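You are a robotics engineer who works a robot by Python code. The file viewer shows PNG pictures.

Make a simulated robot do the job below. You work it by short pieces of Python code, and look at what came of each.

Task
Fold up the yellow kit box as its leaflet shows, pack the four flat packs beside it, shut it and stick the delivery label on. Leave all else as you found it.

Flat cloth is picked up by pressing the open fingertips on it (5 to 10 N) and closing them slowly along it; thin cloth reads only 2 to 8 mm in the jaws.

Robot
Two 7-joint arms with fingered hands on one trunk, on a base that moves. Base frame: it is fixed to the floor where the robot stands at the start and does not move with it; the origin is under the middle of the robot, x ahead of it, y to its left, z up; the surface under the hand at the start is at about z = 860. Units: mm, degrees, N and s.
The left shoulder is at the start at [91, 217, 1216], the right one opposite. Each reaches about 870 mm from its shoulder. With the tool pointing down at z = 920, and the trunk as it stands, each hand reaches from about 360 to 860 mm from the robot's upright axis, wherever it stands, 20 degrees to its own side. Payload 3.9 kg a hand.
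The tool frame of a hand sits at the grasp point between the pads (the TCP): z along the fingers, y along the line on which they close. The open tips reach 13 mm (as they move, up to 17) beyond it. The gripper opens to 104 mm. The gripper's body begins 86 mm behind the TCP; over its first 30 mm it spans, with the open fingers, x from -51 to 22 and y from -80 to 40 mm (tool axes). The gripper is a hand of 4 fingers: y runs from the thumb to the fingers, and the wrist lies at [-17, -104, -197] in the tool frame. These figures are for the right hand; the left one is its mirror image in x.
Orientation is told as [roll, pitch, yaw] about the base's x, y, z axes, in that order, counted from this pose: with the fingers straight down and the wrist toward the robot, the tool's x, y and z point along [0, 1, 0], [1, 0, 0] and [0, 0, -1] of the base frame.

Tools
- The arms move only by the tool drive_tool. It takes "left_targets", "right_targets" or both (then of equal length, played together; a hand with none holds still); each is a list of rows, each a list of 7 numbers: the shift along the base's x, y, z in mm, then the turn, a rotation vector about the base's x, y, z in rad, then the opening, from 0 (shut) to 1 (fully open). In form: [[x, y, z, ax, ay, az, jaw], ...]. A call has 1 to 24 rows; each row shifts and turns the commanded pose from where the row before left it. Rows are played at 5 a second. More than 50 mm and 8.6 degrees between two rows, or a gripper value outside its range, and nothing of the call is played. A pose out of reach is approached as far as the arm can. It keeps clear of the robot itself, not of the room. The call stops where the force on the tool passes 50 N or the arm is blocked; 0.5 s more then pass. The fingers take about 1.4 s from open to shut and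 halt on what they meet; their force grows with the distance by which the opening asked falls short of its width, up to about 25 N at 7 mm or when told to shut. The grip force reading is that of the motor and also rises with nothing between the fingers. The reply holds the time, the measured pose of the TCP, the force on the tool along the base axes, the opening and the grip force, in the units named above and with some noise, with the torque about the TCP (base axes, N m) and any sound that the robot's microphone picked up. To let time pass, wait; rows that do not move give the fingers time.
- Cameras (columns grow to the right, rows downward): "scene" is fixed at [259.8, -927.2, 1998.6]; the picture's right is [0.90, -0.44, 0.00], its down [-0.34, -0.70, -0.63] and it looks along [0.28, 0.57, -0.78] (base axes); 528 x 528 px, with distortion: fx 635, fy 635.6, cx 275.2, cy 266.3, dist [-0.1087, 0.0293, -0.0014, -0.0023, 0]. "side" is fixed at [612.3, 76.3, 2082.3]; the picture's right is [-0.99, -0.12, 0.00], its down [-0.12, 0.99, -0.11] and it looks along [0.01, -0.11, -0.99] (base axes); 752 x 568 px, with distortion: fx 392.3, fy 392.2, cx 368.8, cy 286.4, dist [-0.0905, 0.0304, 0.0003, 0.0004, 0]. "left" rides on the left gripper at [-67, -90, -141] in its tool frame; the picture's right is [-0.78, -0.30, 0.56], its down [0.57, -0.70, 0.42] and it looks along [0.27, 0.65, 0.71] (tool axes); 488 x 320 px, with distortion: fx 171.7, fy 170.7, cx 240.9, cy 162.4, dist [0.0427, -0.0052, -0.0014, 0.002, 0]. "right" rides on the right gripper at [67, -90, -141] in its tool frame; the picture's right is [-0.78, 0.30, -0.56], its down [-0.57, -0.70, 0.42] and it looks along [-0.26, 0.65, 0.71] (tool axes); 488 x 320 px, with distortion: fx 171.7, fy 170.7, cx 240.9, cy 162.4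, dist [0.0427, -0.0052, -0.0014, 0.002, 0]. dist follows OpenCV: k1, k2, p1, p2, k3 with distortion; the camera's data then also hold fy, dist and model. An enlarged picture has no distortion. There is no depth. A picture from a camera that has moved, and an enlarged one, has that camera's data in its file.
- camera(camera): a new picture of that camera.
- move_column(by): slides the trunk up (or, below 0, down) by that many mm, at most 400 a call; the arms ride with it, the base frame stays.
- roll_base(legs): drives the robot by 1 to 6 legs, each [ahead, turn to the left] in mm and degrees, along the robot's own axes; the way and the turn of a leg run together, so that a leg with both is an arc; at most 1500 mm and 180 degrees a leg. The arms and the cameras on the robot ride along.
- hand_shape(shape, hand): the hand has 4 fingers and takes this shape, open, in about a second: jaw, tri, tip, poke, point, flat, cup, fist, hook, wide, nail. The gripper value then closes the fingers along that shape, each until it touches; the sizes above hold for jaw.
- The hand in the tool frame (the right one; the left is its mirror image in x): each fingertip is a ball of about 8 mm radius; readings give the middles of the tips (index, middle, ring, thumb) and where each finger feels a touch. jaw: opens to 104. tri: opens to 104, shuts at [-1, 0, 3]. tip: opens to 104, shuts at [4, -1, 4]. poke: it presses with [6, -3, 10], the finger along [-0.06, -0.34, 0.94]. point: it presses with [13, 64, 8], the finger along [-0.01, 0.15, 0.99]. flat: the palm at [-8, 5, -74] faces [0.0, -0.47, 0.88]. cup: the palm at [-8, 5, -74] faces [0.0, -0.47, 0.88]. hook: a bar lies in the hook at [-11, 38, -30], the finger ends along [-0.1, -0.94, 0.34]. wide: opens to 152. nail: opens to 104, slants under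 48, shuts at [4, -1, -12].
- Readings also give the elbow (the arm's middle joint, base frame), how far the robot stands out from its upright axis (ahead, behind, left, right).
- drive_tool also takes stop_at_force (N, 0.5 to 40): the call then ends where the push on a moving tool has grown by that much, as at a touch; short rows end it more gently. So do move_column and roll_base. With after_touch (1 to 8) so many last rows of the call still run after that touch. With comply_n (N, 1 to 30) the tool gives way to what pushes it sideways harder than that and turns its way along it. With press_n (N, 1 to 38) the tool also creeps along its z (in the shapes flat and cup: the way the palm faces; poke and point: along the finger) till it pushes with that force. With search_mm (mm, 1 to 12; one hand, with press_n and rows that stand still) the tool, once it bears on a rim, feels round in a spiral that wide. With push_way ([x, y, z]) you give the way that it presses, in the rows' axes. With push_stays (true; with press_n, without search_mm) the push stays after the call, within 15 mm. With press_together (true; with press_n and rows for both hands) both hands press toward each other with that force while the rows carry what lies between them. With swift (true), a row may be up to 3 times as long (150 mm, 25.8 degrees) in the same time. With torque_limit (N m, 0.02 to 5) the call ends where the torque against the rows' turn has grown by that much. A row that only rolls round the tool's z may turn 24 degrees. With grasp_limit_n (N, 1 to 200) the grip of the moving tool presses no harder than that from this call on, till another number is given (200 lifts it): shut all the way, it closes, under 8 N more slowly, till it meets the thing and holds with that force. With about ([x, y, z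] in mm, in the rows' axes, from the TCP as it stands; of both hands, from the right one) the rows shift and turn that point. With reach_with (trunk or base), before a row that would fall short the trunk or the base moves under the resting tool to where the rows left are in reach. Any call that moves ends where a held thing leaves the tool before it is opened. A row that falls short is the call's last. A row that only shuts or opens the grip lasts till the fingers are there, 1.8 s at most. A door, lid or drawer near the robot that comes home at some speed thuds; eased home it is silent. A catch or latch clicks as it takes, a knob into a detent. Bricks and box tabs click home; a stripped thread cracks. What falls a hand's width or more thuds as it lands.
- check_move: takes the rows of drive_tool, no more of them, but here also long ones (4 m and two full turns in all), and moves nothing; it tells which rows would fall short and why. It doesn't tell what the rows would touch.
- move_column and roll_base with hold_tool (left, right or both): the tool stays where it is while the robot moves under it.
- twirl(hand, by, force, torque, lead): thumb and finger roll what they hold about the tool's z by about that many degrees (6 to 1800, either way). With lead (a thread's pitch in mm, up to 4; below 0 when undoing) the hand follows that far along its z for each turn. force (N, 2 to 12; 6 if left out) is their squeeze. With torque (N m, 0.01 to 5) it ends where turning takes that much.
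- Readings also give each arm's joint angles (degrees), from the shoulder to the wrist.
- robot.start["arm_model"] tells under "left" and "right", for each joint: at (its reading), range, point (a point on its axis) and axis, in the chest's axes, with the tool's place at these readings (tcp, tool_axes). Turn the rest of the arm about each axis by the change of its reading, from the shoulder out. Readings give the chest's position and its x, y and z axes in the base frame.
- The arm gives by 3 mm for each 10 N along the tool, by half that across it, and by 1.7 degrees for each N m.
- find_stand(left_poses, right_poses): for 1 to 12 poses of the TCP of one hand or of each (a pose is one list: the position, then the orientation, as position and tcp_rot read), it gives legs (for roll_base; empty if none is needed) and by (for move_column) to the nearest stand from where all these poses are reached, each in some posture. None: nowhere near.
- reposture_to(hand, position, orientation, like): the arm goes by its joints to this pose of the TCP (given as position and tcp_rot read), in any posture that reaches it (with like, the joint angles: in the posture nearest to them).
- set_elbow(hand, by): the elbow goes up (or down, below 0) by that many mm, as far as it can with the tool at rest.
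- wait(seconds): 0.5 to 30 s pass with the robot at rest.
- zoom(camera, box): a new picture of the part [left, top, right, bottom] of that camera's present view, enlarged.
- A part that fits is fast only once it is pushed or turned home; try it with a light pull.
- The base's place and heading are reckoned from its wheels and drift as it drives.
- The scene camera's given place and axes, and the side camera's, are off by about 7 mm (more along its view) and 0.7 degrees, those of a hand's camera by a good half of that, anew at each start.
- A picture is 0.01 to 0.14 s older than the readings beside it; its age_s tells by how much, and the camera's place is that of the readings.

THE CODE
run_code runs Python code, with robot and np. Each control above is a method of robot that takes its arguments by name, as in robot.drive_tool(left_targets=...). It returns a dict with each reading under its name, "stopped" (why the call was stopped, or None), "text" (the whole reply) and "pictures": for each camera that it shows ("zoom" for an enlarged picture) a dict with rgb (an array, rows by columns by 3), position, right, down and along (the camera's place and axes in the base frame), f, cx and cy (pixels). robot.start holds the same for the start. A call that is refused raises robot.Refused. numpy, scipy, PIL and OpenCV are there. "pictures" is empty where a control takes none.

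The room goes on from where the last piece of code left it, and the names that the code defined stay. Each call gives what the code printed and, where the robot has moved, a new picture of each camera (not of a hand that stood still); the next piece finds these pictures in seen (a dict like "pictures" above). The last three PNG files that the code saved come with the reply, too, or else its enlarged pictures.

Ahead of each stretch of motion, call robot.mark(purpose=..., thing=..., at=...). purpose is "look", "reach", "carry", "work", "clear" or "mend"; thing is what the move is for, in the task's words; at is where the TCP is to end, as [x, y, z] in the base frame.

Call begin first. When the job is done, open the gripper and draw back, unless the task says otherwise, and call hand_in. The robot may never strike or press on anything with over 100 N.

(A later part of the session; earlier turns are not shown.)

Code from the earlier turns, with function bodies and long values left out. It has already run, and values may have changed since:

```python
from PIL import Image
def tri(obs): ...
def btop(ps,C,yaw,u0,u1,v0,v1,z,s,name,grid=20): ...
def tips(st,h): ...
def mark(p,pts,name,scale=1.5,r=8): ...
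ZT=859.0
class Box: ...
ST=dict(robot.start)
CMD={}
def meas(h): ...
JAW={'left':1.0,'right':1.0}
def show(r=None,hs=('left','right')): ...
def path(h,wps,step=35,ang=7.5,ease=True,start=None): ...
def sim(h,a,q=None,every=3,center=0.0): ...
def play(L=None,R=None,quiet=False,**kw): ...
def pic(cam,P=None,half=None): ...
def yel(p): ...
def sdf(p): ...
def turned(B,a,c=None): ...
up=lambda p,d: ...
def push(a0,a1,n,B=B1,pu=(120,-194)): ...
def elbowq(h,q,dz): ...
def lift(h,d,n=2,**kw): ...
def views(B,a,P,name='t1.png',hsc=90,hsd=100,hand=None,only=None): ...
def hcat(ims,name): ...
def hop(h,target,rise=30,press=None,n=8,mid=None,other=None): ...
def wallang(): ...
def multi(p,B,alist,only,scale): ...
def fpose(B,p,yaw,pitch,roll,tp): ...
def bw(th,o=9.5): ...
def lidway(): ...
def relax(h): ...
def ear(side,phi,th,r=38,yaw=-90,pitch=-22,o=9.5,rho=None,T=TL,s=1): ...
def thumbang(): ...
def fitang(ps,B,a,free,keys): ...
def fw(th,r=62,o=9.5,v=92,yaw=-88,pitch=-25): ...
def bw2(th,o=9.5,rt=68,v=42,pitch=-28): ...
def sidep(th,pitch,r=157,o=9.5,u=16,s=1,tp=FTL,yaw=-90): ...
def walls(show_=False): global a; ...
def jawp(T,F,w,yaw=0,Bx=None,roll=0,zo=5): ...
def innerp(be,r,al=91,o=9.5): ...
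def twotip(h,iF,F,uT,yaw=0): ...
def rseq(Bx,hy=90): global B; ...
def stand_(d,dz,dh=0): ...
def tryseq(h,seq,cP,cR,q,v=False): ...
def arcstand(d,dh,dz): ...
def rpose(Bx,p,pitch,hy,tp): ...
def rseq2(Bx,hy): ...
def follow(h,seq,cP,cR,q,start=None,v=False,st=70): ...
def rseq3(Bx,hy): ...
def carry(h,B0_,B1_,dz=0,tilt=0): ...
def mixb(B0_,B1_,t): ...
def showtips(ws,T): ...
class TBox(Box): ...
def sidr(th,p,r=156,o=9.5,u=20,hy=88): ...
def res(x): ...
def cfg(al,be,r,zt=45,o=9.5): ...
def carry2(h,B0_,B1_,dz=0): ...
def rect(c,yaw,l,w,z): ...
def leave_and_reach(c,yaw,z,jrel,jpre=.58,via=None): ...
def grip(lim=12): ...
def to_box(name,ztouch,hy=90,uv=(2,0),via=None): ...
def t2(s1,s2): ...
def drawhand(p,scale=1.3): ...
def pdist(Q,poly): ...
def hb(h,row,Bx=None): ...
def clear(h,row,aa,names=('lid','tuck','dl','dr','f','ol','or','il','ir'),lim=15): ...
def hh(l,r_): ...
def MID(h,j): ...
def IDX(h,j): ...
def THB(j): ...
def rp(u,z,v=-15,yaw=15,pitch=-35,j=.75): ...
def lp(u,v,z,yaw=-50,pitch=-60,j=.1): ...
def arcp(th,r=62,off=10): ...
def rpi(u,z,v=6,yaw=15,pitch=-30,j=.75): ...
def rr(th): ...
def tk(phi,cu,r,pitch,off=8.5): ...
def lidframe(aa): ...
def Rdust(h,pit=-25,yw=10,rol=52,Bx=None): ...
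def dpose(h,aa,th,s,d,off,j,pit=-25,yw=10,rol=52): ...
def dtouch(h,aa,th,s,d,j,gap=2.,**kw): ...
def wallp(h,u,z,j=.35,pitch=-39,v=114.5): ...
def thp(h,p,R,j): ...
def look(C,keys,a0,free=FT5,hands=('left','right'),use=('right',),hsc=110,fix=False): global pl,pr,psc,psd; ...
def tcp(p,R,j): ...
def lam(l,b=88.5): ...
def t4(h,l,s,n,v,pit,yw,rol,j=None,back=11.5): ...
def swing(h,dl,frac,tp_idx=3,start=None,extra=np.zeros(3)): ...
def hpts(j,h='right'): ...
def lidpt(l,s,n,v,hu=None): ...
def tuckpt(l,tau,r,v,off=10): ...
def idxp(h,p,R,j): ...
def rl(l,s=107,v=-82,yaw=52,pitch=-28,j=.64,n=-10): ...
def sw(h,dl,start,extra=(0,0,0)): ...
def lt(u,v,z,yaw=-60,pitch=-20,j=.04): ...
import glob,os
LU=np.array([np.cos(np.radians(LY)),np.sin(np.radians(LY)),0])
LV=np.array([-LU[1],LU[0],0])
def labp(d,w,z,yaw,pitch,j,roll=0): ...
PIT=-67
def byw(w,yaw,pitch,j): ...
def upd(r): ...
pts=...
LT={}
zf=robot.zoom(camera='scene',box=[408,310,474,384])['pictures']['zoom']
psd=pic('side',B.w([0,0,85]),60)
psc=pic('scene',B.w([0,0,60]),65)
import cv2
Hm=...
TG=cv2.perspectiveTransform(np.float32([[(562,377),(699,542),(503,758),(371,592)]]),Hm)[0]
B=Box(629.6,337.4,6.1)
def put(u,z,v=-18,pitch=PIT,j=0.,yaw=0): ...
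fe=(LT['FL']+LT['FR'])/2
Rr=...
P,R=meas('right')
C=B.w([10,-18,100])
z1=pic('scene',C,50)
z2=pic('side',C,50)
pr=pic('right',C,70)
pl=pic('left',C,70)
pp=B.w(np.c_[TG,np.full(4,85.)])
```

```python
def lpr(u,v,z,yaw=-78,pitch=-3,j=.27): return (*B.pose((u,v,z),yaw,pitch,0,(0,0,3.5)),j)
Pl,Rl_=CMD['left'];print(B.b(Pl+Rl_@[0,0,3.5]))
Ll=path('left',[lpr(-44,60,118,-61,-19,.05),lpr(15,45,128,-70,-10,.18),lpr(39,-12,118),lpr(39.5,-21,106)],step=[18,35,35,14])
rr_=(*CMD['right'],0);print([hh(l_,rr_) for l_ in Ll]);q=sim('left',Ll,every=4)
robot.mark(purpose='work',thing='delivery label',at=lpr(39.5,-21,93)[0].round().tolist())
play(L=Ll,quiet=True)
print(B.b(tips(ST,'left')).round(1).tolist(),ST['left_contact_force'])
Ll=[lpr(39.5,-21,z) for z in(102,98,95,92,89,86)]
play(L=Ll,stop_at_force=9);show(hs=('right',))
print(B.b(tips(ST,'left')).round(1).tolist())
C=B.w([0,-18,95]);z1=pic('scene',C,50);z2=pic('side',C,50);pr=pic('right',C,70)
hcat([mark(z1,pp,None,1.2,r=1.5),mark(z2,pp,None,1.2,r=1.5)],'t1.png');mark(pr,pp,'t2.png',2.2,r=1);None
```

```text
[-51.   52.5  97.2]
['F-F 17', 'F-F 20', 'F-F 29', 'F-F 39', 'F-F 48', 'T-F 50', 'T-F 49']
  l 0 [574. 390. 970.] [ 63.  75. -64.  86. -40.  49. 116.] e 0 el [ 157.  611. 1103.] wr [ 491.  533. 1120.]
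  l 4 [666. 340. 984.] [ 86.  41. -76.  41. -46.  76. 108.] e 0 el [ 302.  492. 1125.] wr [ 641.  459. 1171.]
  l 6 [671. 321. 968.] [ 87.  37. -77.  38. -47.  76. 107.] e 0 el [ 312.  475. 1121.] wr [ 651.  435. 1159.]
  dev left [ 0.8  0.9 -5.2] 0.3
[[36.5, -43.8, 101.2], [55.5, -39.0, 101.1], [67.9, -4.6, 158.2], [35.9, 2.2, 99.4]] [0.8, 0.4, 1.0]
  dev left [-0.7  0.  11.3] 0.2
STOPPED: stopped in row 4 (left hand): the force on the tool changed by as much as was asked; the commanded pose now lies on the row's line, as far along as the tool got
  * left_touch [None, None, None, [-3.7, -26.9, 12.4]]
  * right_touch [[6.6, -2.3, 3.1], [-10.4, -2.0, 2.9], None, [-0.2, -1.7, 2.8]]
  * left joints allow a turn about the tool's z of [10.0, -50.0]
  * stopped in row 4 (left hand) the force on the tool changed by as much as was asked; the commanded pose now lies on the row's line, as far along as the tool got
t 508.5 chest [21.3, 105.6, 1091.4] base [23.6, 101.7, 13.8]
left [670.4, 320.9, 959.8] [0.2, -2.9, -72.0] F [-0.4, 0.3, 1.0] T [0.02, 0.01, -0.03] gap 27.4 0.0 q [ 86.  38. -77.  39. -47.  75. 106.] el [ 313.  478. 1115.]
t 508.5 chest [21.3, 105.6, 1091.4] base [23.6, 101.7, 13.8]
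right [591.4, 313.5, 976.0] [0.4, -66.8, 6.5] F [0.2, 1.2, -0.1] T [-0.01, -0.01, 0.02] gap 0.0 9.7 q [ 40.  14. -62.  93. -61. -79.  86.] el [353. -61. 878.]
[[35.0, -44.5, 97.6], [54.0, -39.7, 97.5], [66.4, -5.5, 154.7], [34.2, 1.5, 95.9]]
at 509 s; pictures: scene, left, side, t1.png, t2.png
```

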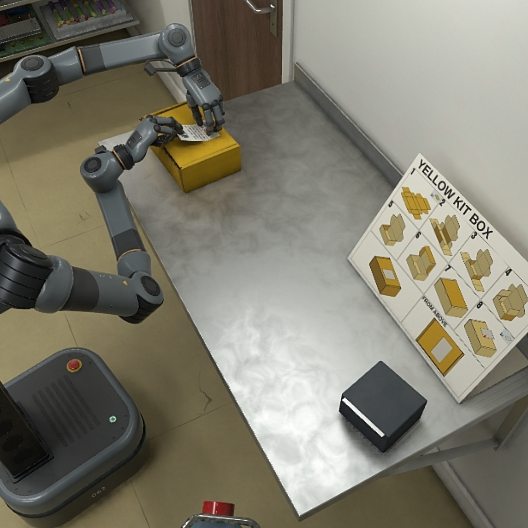

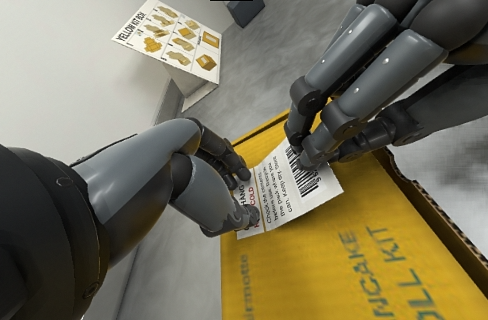

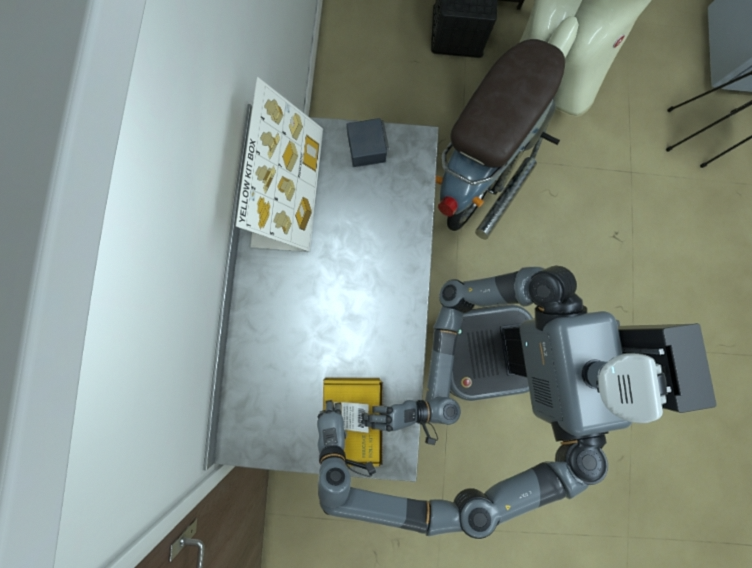

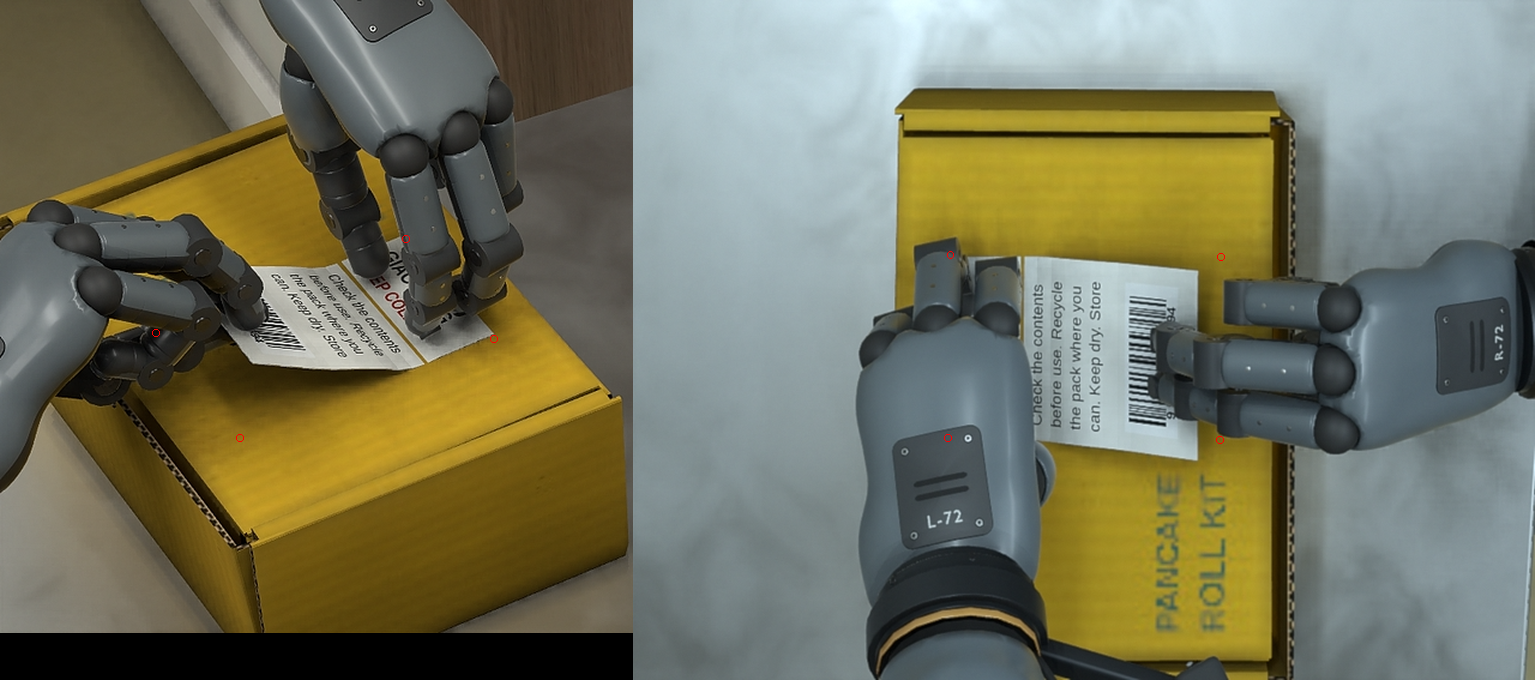

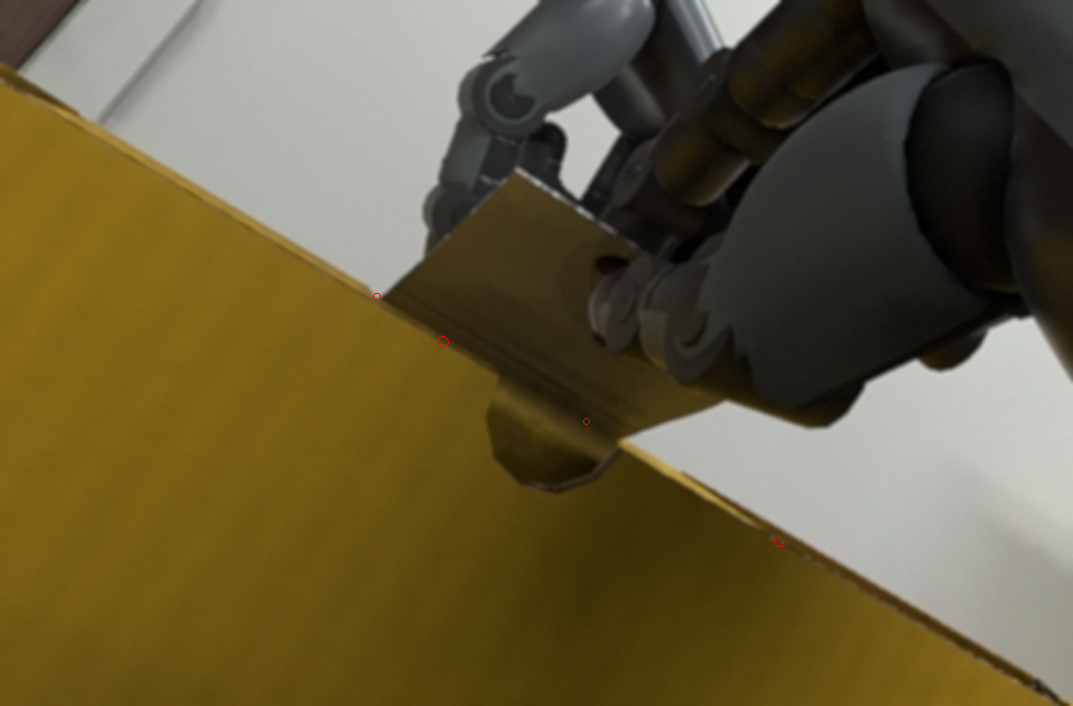

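```python
P,R=CMD['right'];th=B.b(P+R@np.array(THB(0)))
Rr=[thp('right',th+d,R,j) for d,j in[((0,0,0),.06),((0,0,0),.14),((-4,0,0),.18),((-14,0,1),.18),((-30,0,5),.18),((-48,0,14),.18),((-58,0,26),.18)]]
Pl,Rl_=CMD['left'];Ll=[(Pl-[0,0,d],Rl_,JAW['left']) for d in(2.5,4.5,4.5,4.5,4.5,4.5,4.5)]
robot.mark(purpose='clear',thing='delivery label',at=Rr[-1][0].round().tolist())
play(Ll,Rr)
print(B.b(tips(ST,'left')).round(1).tolist(),B.b(tips(ST,'right')).round(1).tolist())
C=B.w([0,-18,95]);z1=pic('scene',C,50);z2=pic('side',C,50);pr=pic('right',C,70);pl=pic('left',C,90)
hcat([mark(z1,pp,None,1.2,r=1.5),mark(z2,pp,None,1.2,r=1.5)],'t1.png');hcat([mark(pl,pp,None,1.8,r=1),mark(pr,pp,None,1.8,r=1)],'t2.png')
```

```text
dev left [-1.5 -1.   4. ] 0.1
  dev right [ 0.8 -2.3 -4.6] 0.3
  * left_touch [None, None, None, [-3.8, -25.7, 13.8]]
  * left joints allow a turn about the tool's z of [10.0, -50.0]
  * right joints allow a turn about the tool's z of [40.0, -260.0]
t 511.1 chest [19.2, 105.0, 1090.2] base [23.5, 101.7, 13.8]
left [668.9, 319.9, 959.3] [0.1, -2.9, -72.0] F [-2.3, -2.4, 8.6] T [0.13, 0.12, 0.09] gap 27.9 0.1 q [ 86.  38. -77.  39. -47.  75. 107.] el [ 310.  480. 1115.]
right [539.0, 307.3, 1011.5] [0.5, -66.9, 6.4] F [0.6, -0.3, -0.2] T [0.01, 0.02, -0.05] gap 18.5 0.1 q [ 38.  11. -62. 102. -63. -84.  77.] el [340. -55. 873.]
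[[33.3, -45.4, 97.1], [52.4, -40.6, 97.0], [64.9, -6.3, 154.2], [32.4, -0.0, 96.0]] [[-83.4, -11.5, 166.5], [-84.2, -31.1, 167.3], [-145.6, -51.2, 166.9], [-97.4, -19.6, 135.9]]
at 511 s; pictures: scene, right, side, t1.png, t2.png
```

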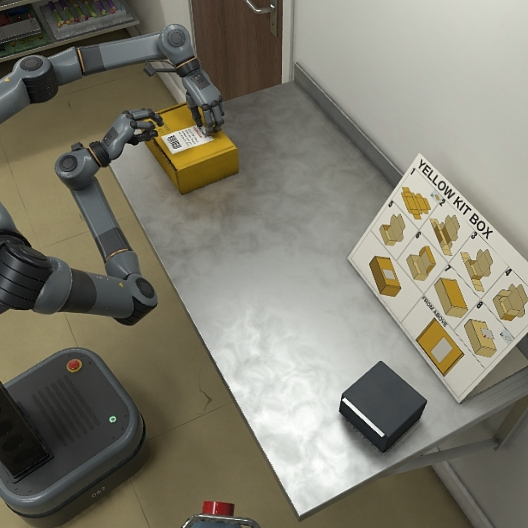

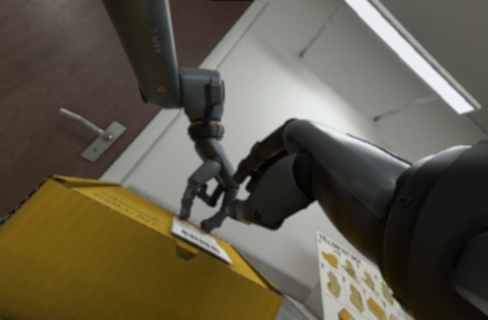

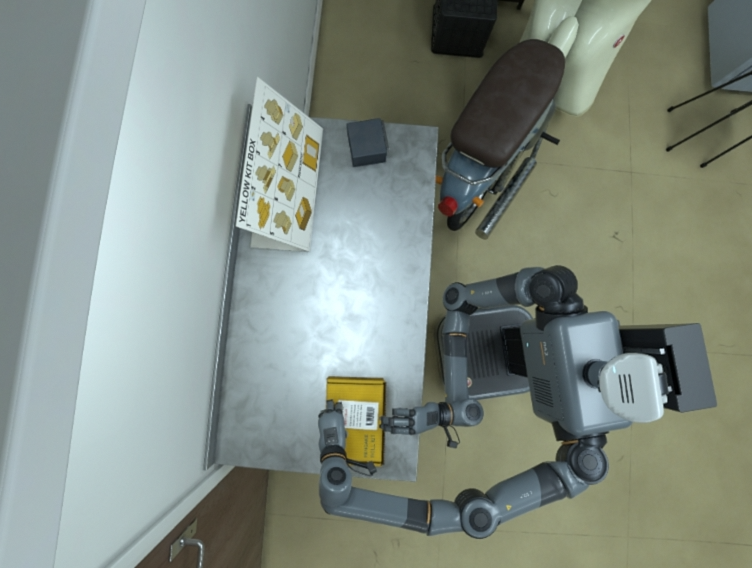

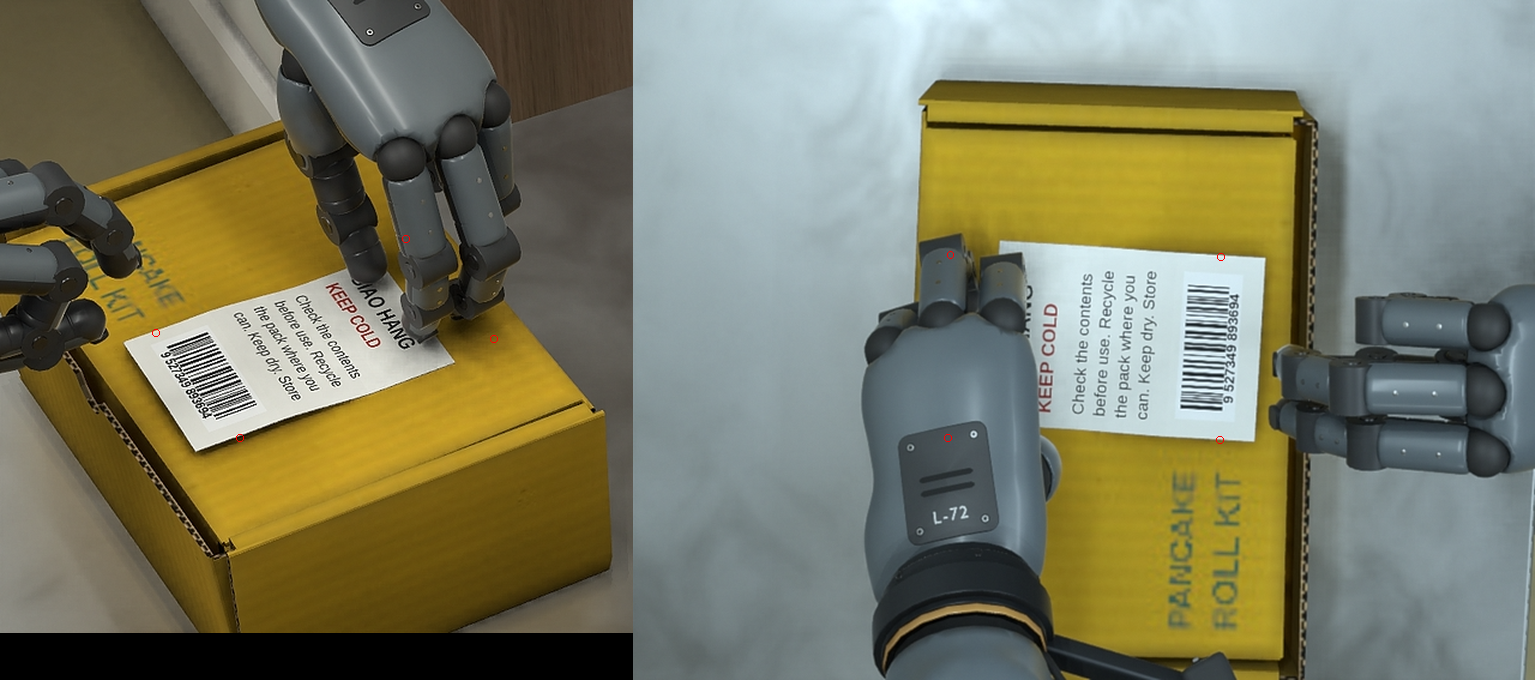

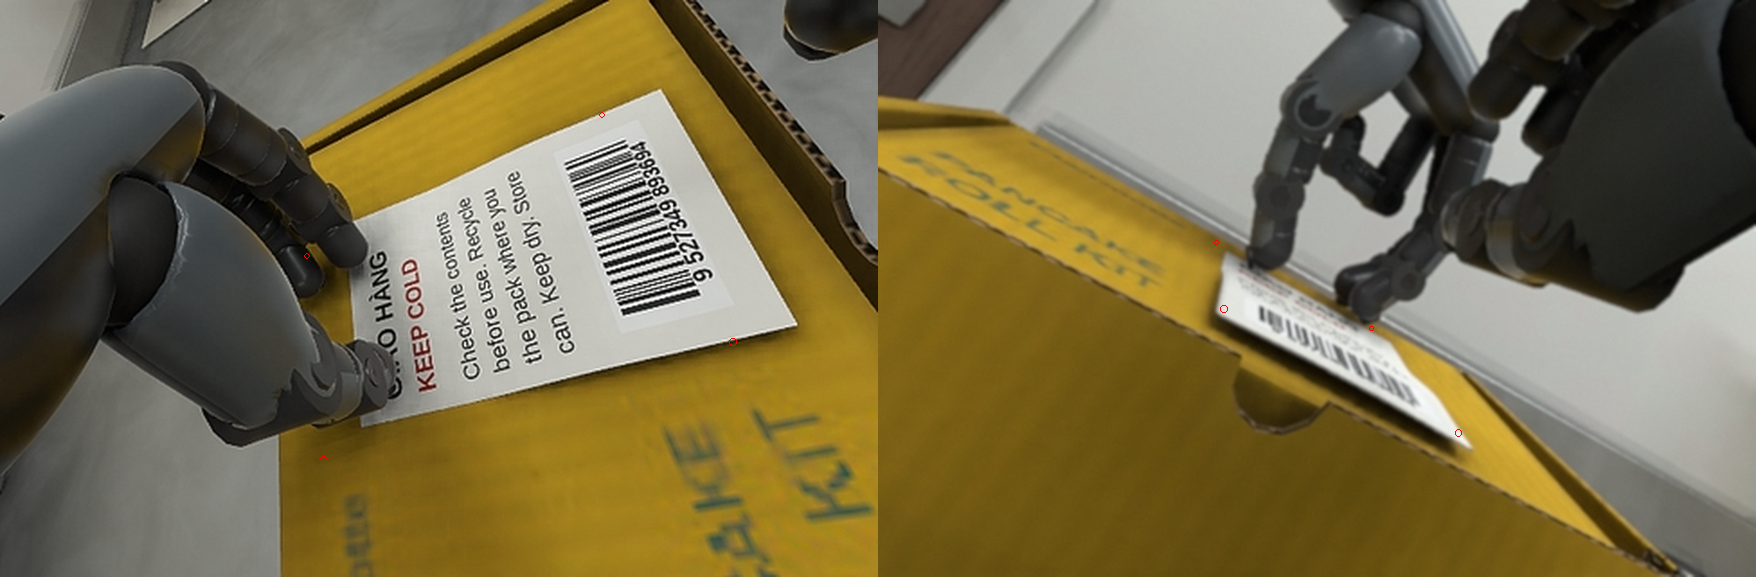

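```python
psd=pic('side',B.w([0,0,85]),60);psc=pic('scene',B.w([0,0,60]),65)
btop([psd],B.c,B.yaw,-120,120,-150,150,ZT+85,3.5,'t1.png');btop([psc],B.c,B.yaw,-120,120,-150,150,ZT+85,3.5,'t2.png');btop([pic('left')],B.c,B.yaw,-120,120,-150,150,ZT+85,3.5,'t3.png');None
```

```text
at 511 s; pictures: t1.png, t2.png, t3.png
```

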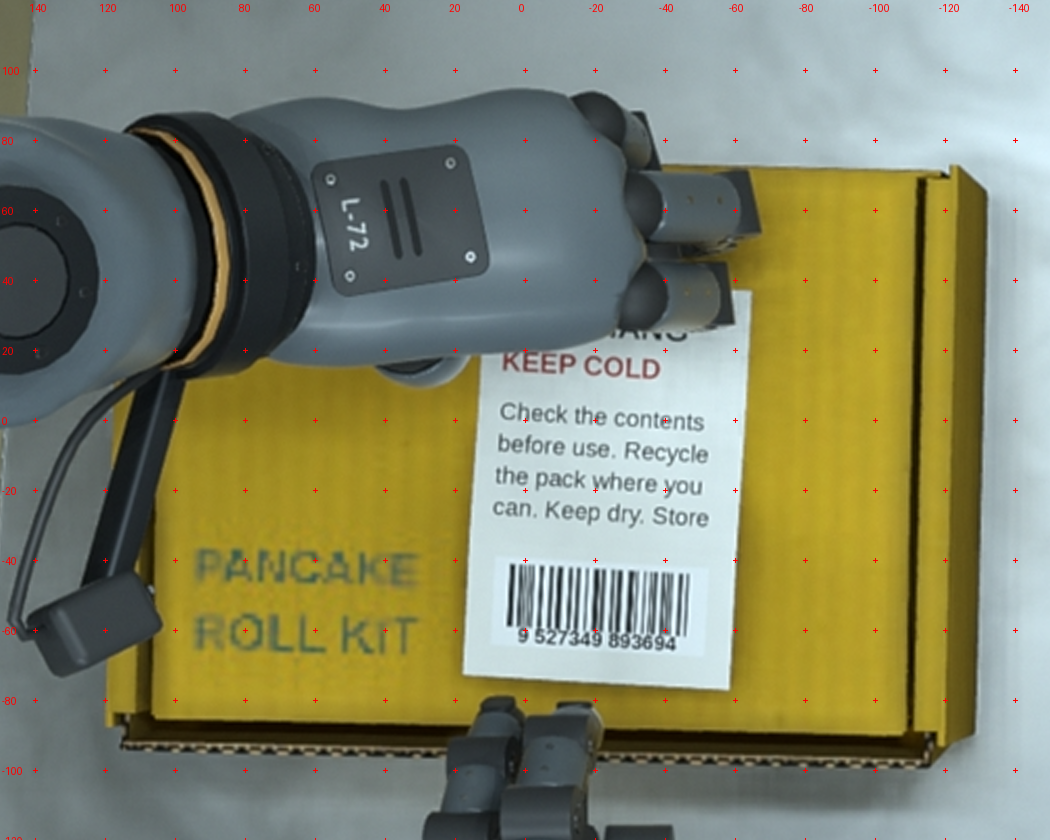

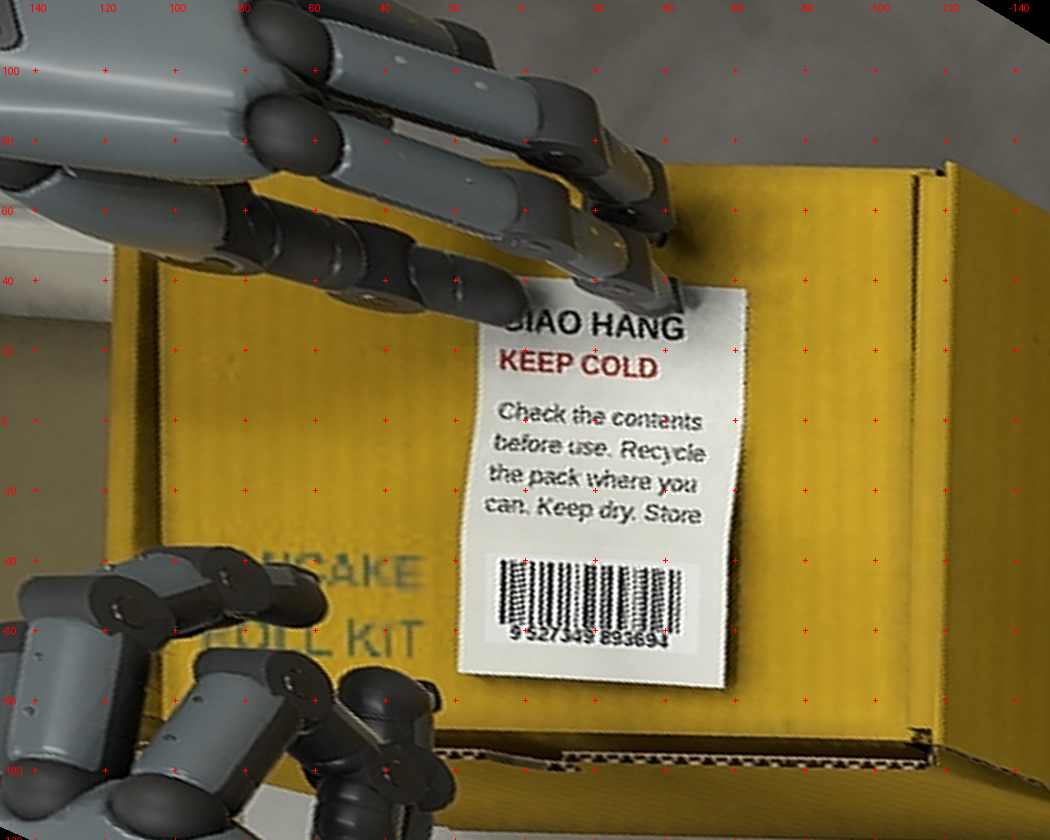

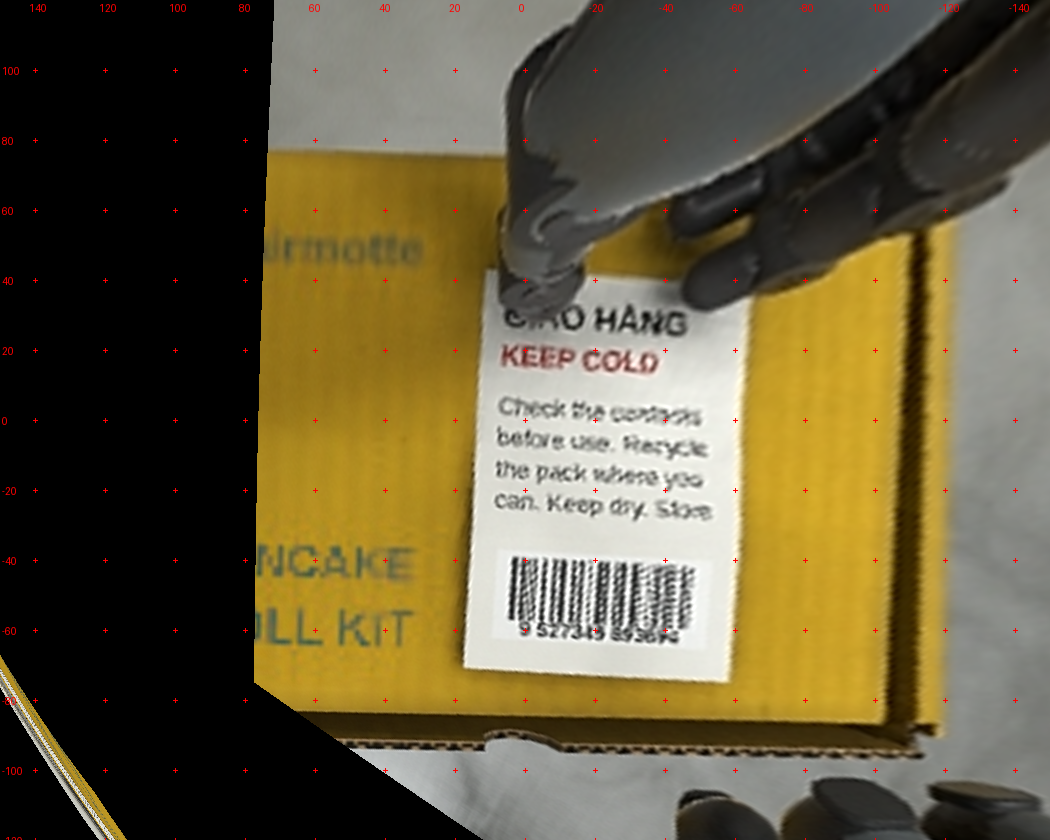

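```python
Bo=B;c_=B.w([-7,-1.5,0]);B=Box(c_[0],c_[1],B.yaw-1.3)
Pl,Rl_=CMD['left']
Ll=[(Pl+B.R@np.array([d,d*.15,0]),Rl_,JAW['left']) for d in(0,0,2,5,8,11,12.5)]
robot.mark(purpose='mend',thing='delivery label',at=Ll[-1][0].round().tolist())
play(L=Ll,press_n=3.5)
print(B.b(tips(ST,'left')).round(1).tolist())
def lshots(Bx=None):
    Bx=Bx or B
    psd=pic('side',Bx.w([0,0,85]),60);psc=pic('scene',Bx.w([0,0,60]),65)
    btop([psd],Bx.c,Bx.yaw,-110,110,-140,140,ZT+85,3.2,'u1.png');btop([psc],Bx.c,Bx.yaw,-110,110,-140,140,ZT+85,3.2,'u2.png')
    hcat([Image.open('u1.png'),Image.open('u2.png')],'t1.png');os.remove('u1.png');os.remove('u2.png')
    C=Bx.w([0,-18,90]);hcat([Image.fromarray(pic(h,C,s)['rgb']).resize((900,590),Image.LANCZOS) for h,s in(('left',90),('right',50))],'t2.png')
lshots()
```

```text
dev left [-0.3 -0.   5.5] 0.0
  * left_touch [None, None, None, [-4.4, -29.3, 12.5]]
  * left joints allow a turn about the tool's z of [10.0, -50.0]
t 512.8 chest [20.8, 104.3, 1091.0] base [23.5, 101.7, 13.8]
left [682.4, 323.8, 960.8] [0.2, -2.9, -72.0] F [-1.2, 0.7, 3.1] T [0.11, 0.07, 0.01] gap 28.8 0.1 q [ 87.  33. -78.  30. -46.  78. 104.] el [ 324.  457. 1114.]
[[55.1, -40.2, 98.6], [74.0, -34.9, 98.5], [85.6, -0.4, 155.7], [52.7, 7.6, 97.0]]
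at 513 s; pictures: scene, left, side, t1.png, t2.png
```

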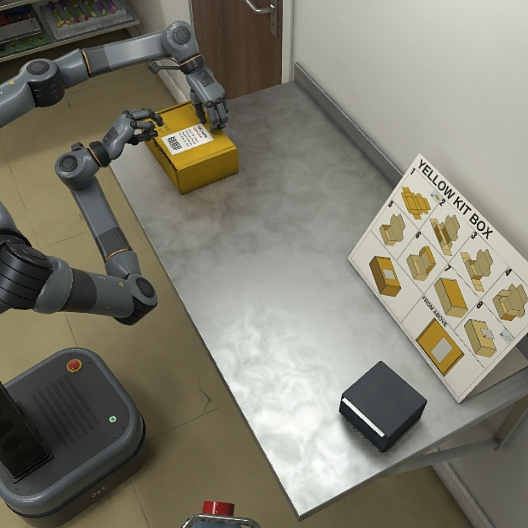

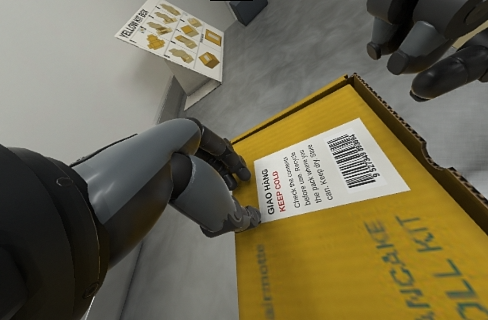

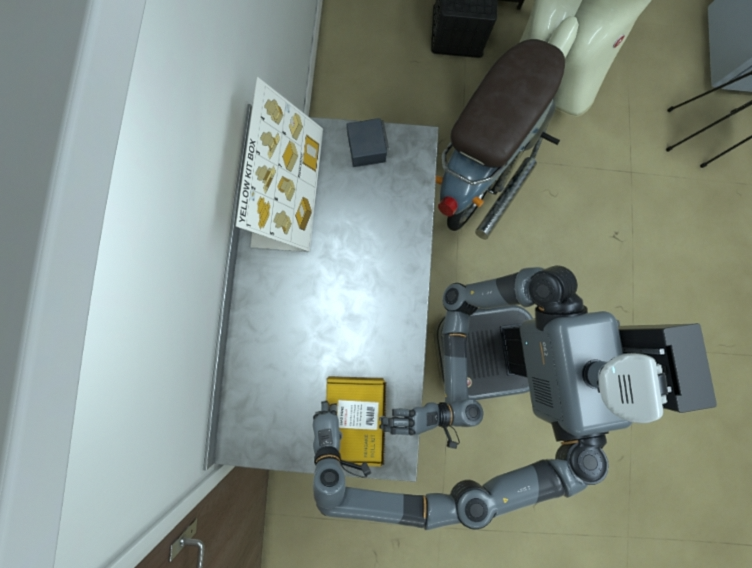

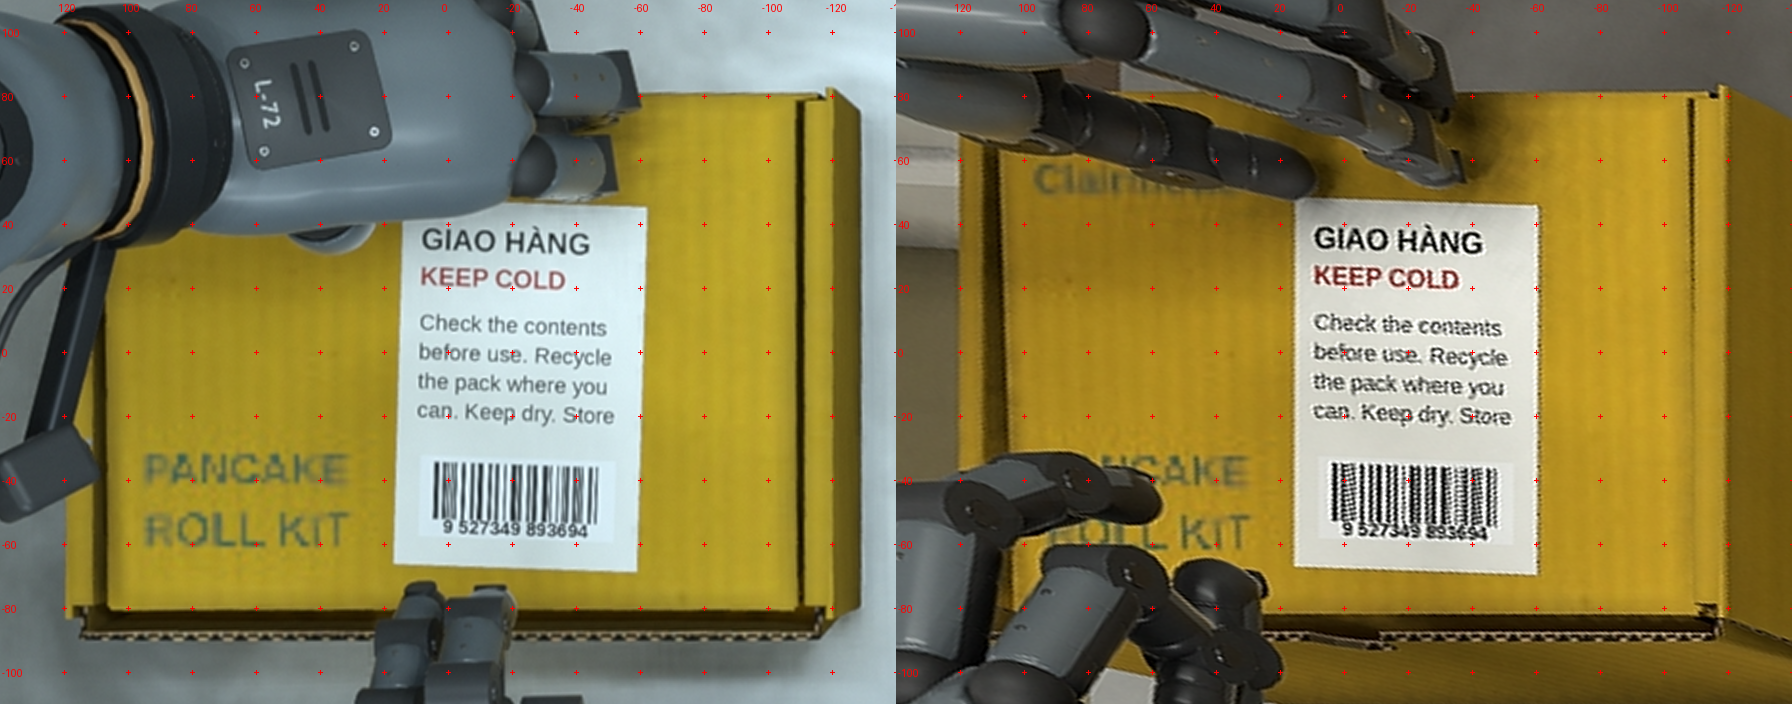

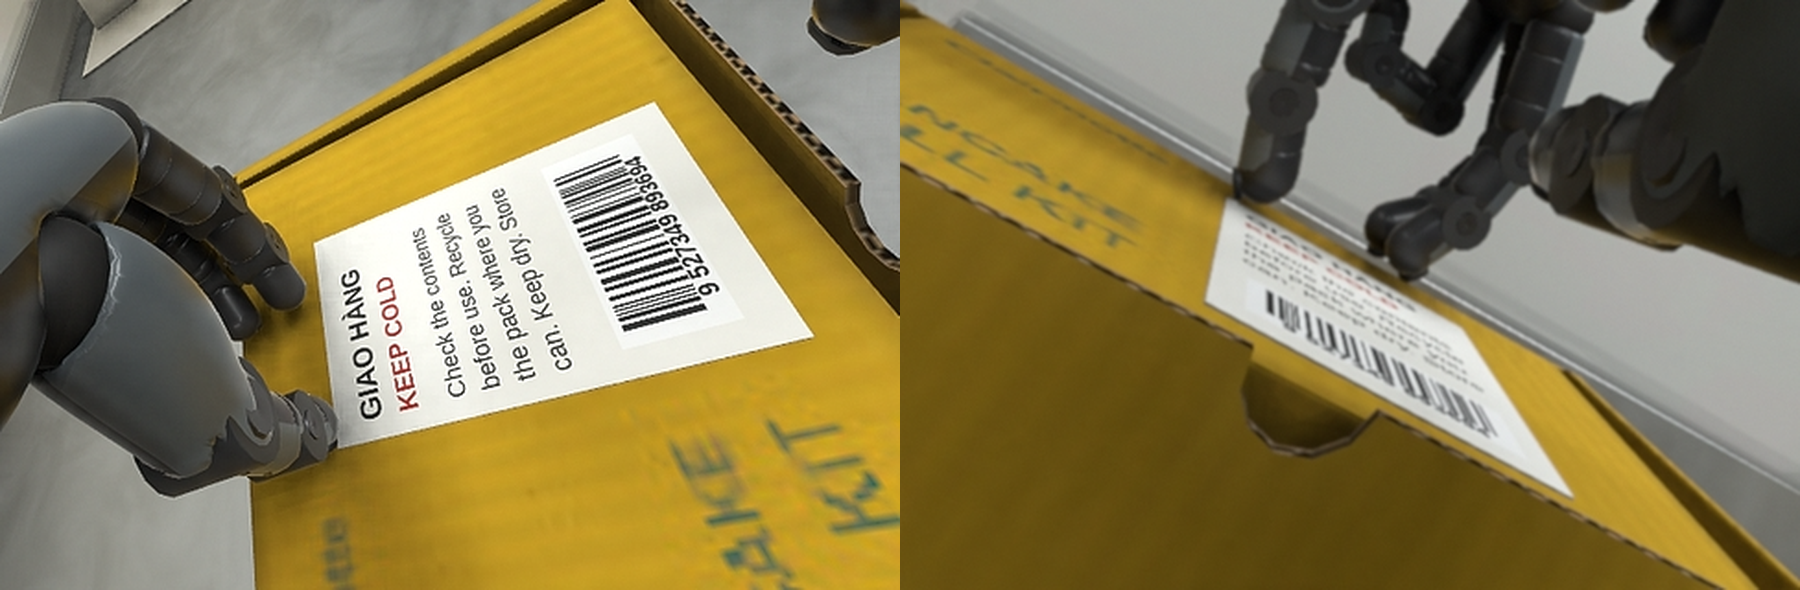

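```python
def rf(u,v,z,pitch=-45,j=.76): return (*B.pose((u,v,z),0,pitch,0,(0,8+52*j,4)),j)
Rr=path('right',[rf(-78,-21,150,-57,.45),rf(-62,-21,122,-47,.74),rf(-57,-21,108),rf(-57,-21,101)],step=[25,25,12,6])
Pl,Rl_=CMD['left'];print(B.b(Pl+Rl_@[0,0,3.5]))
Ll=path('left',[(Pl+[0,0,14],Rl_),lpr(36,-22,120)],step=[8,8])
n=len(Rr);Ll=Ll+[Ll[-1]]*(n-len(Ll))
aC={**lam(90,90),'tuck':90,'dl':90,'dr':90}
print([clear('right',r_,aC,names=('lid','f'),lim=12) for r_ in Rr],hh(Ll[-1],Rr[-1]),clear('right',rf(-46,-20,93),aC,names=('f',),lim=30));q=sim('right',Rr,every=20)
robot.mark(purpose='mend',thing='delivery label',at=rf(-46,-20,94)[0].round().tolist())
play(Ll,Rr)
print(B.b(tips(ST,'right')).round(1).tolist(),B.b(tips(ST,'left')).round(1).tolist())
```

```text
[ 58.7 -16.6  97.4]
[[], [], [], [], [], ['lid:F0 12'], ['lid:F0 9']] F-F 73 ['f:P39 8']
  r 0 [ 533.  308. 1007.] [ 37.  10. -62. 103. -61. -86.  75.] e 0 el [332. -50. 870.] wr [314. 267. 999.]
  r 6 [531. 306. 929.] [ 31.   5. -60. 102. -50. -89.  71.] e 0 el [300. -39. 849.] wr [321. 272. 994.]
  dev right [-0.4 -0.7 -4.1] 0.2
  * left joints allow a turn about the tool's z of [10.0, -50.0]
  * right joints allow a turn about the tool's z of [30.0, -310.0]
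t 515.2 chest [21.4, 105.6, 1090.4] base [23.5, 101.7, 13.8]
left [661.9, 317.7, 980.8] [-0.2, -3.3, -73.0] F [0.1, -0.4, -0.3] T [0.04, -0.01, -0.02] gap 28.8 0.1 q [ 87.  40. -76.  42. -47.  76. 108.] el [ 306.  482. 1126.]
right [531.1, 305.7, 925.1] [0.2, -45.0, 4.5] F [-0.3, 0.5, -0.7] T [0.01, -0.01, 0.02] gap 82.0 0.1 q [ 31.   5. -60. 102. -50. -88.  71.] el [299. -41. 847.]
[[-57.7, -10.4, 95.8], [-57.4, -33.3, 97.2], [-137.4, -51.8, 99.2], [-126.6, -21.3, 28.4]] [[33.7, -44.5, 118.8], [52.7, -39.6, 118.6], [65.3, -4.8, 175.4], [32.7, 0.1, 118.4]]
at 515 s; pictures: scene, right, left, side
```

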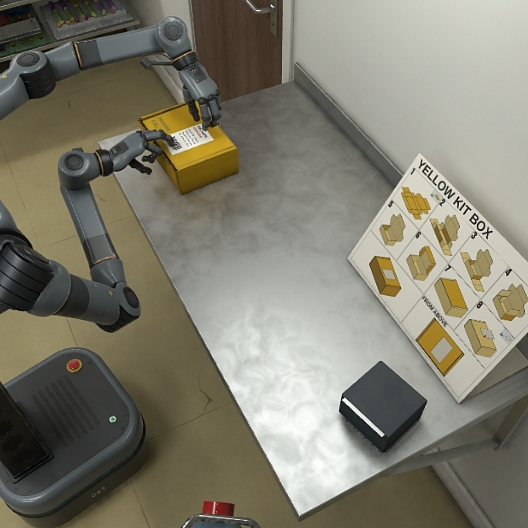

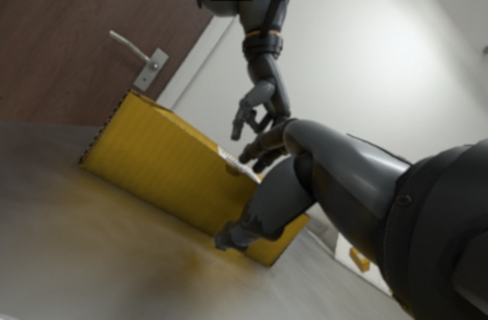

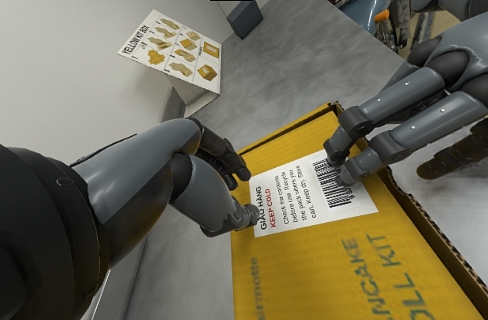

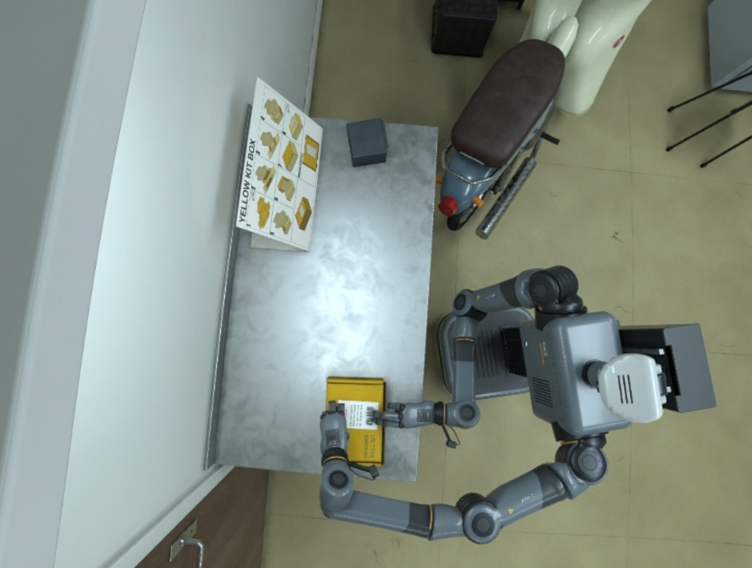

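```python
P,R=CMD['right']
Rr=[(P+B.R@np.array([d,d*.2,z]),R,JAW['right']) for d,z in[(0,-2.5),(0,-4),(0,-4),(2,-4),(5,-4),(8,-4),(11,-4),(13,-4)]]
play(R=Rr,press_n=3,push_way=[0,0,-1])
print(B.b(tips(ST,'right')).round(1).tolist())
lshots()
```

```text
dev right [-1.1 -0.4 -5.4] 0.2
  * right_touch [[10.8, 43.2, 7.9], [-11.9, 42.8, 8.0], None, None]
  * right joints allow a turn about the tool's z of [30.0, -300.0]
t 517.2 chest [20.4, 105.3, 1090.4] base [23.5, 101.7, 13.8]
right [543.1, 309.7, 919.8] [0.2, -45.0, 4.5] F [-1.7, 0.0, 2.7] T [0.02, -0.18, 0.01] gap 80.0 0.2 q [ 31.   5. -60. 100. -50. -87.  72.] el [301. -43. 848.]
[[-45.5, -7.4, 90.5], [-45.9, -30.5, 92.1], [-125.1, -48.9, 93.9], [-114.3, -18.3, 23.1]]
at 517 s; pictures: scene, right, side, t1.png, t2.png
```

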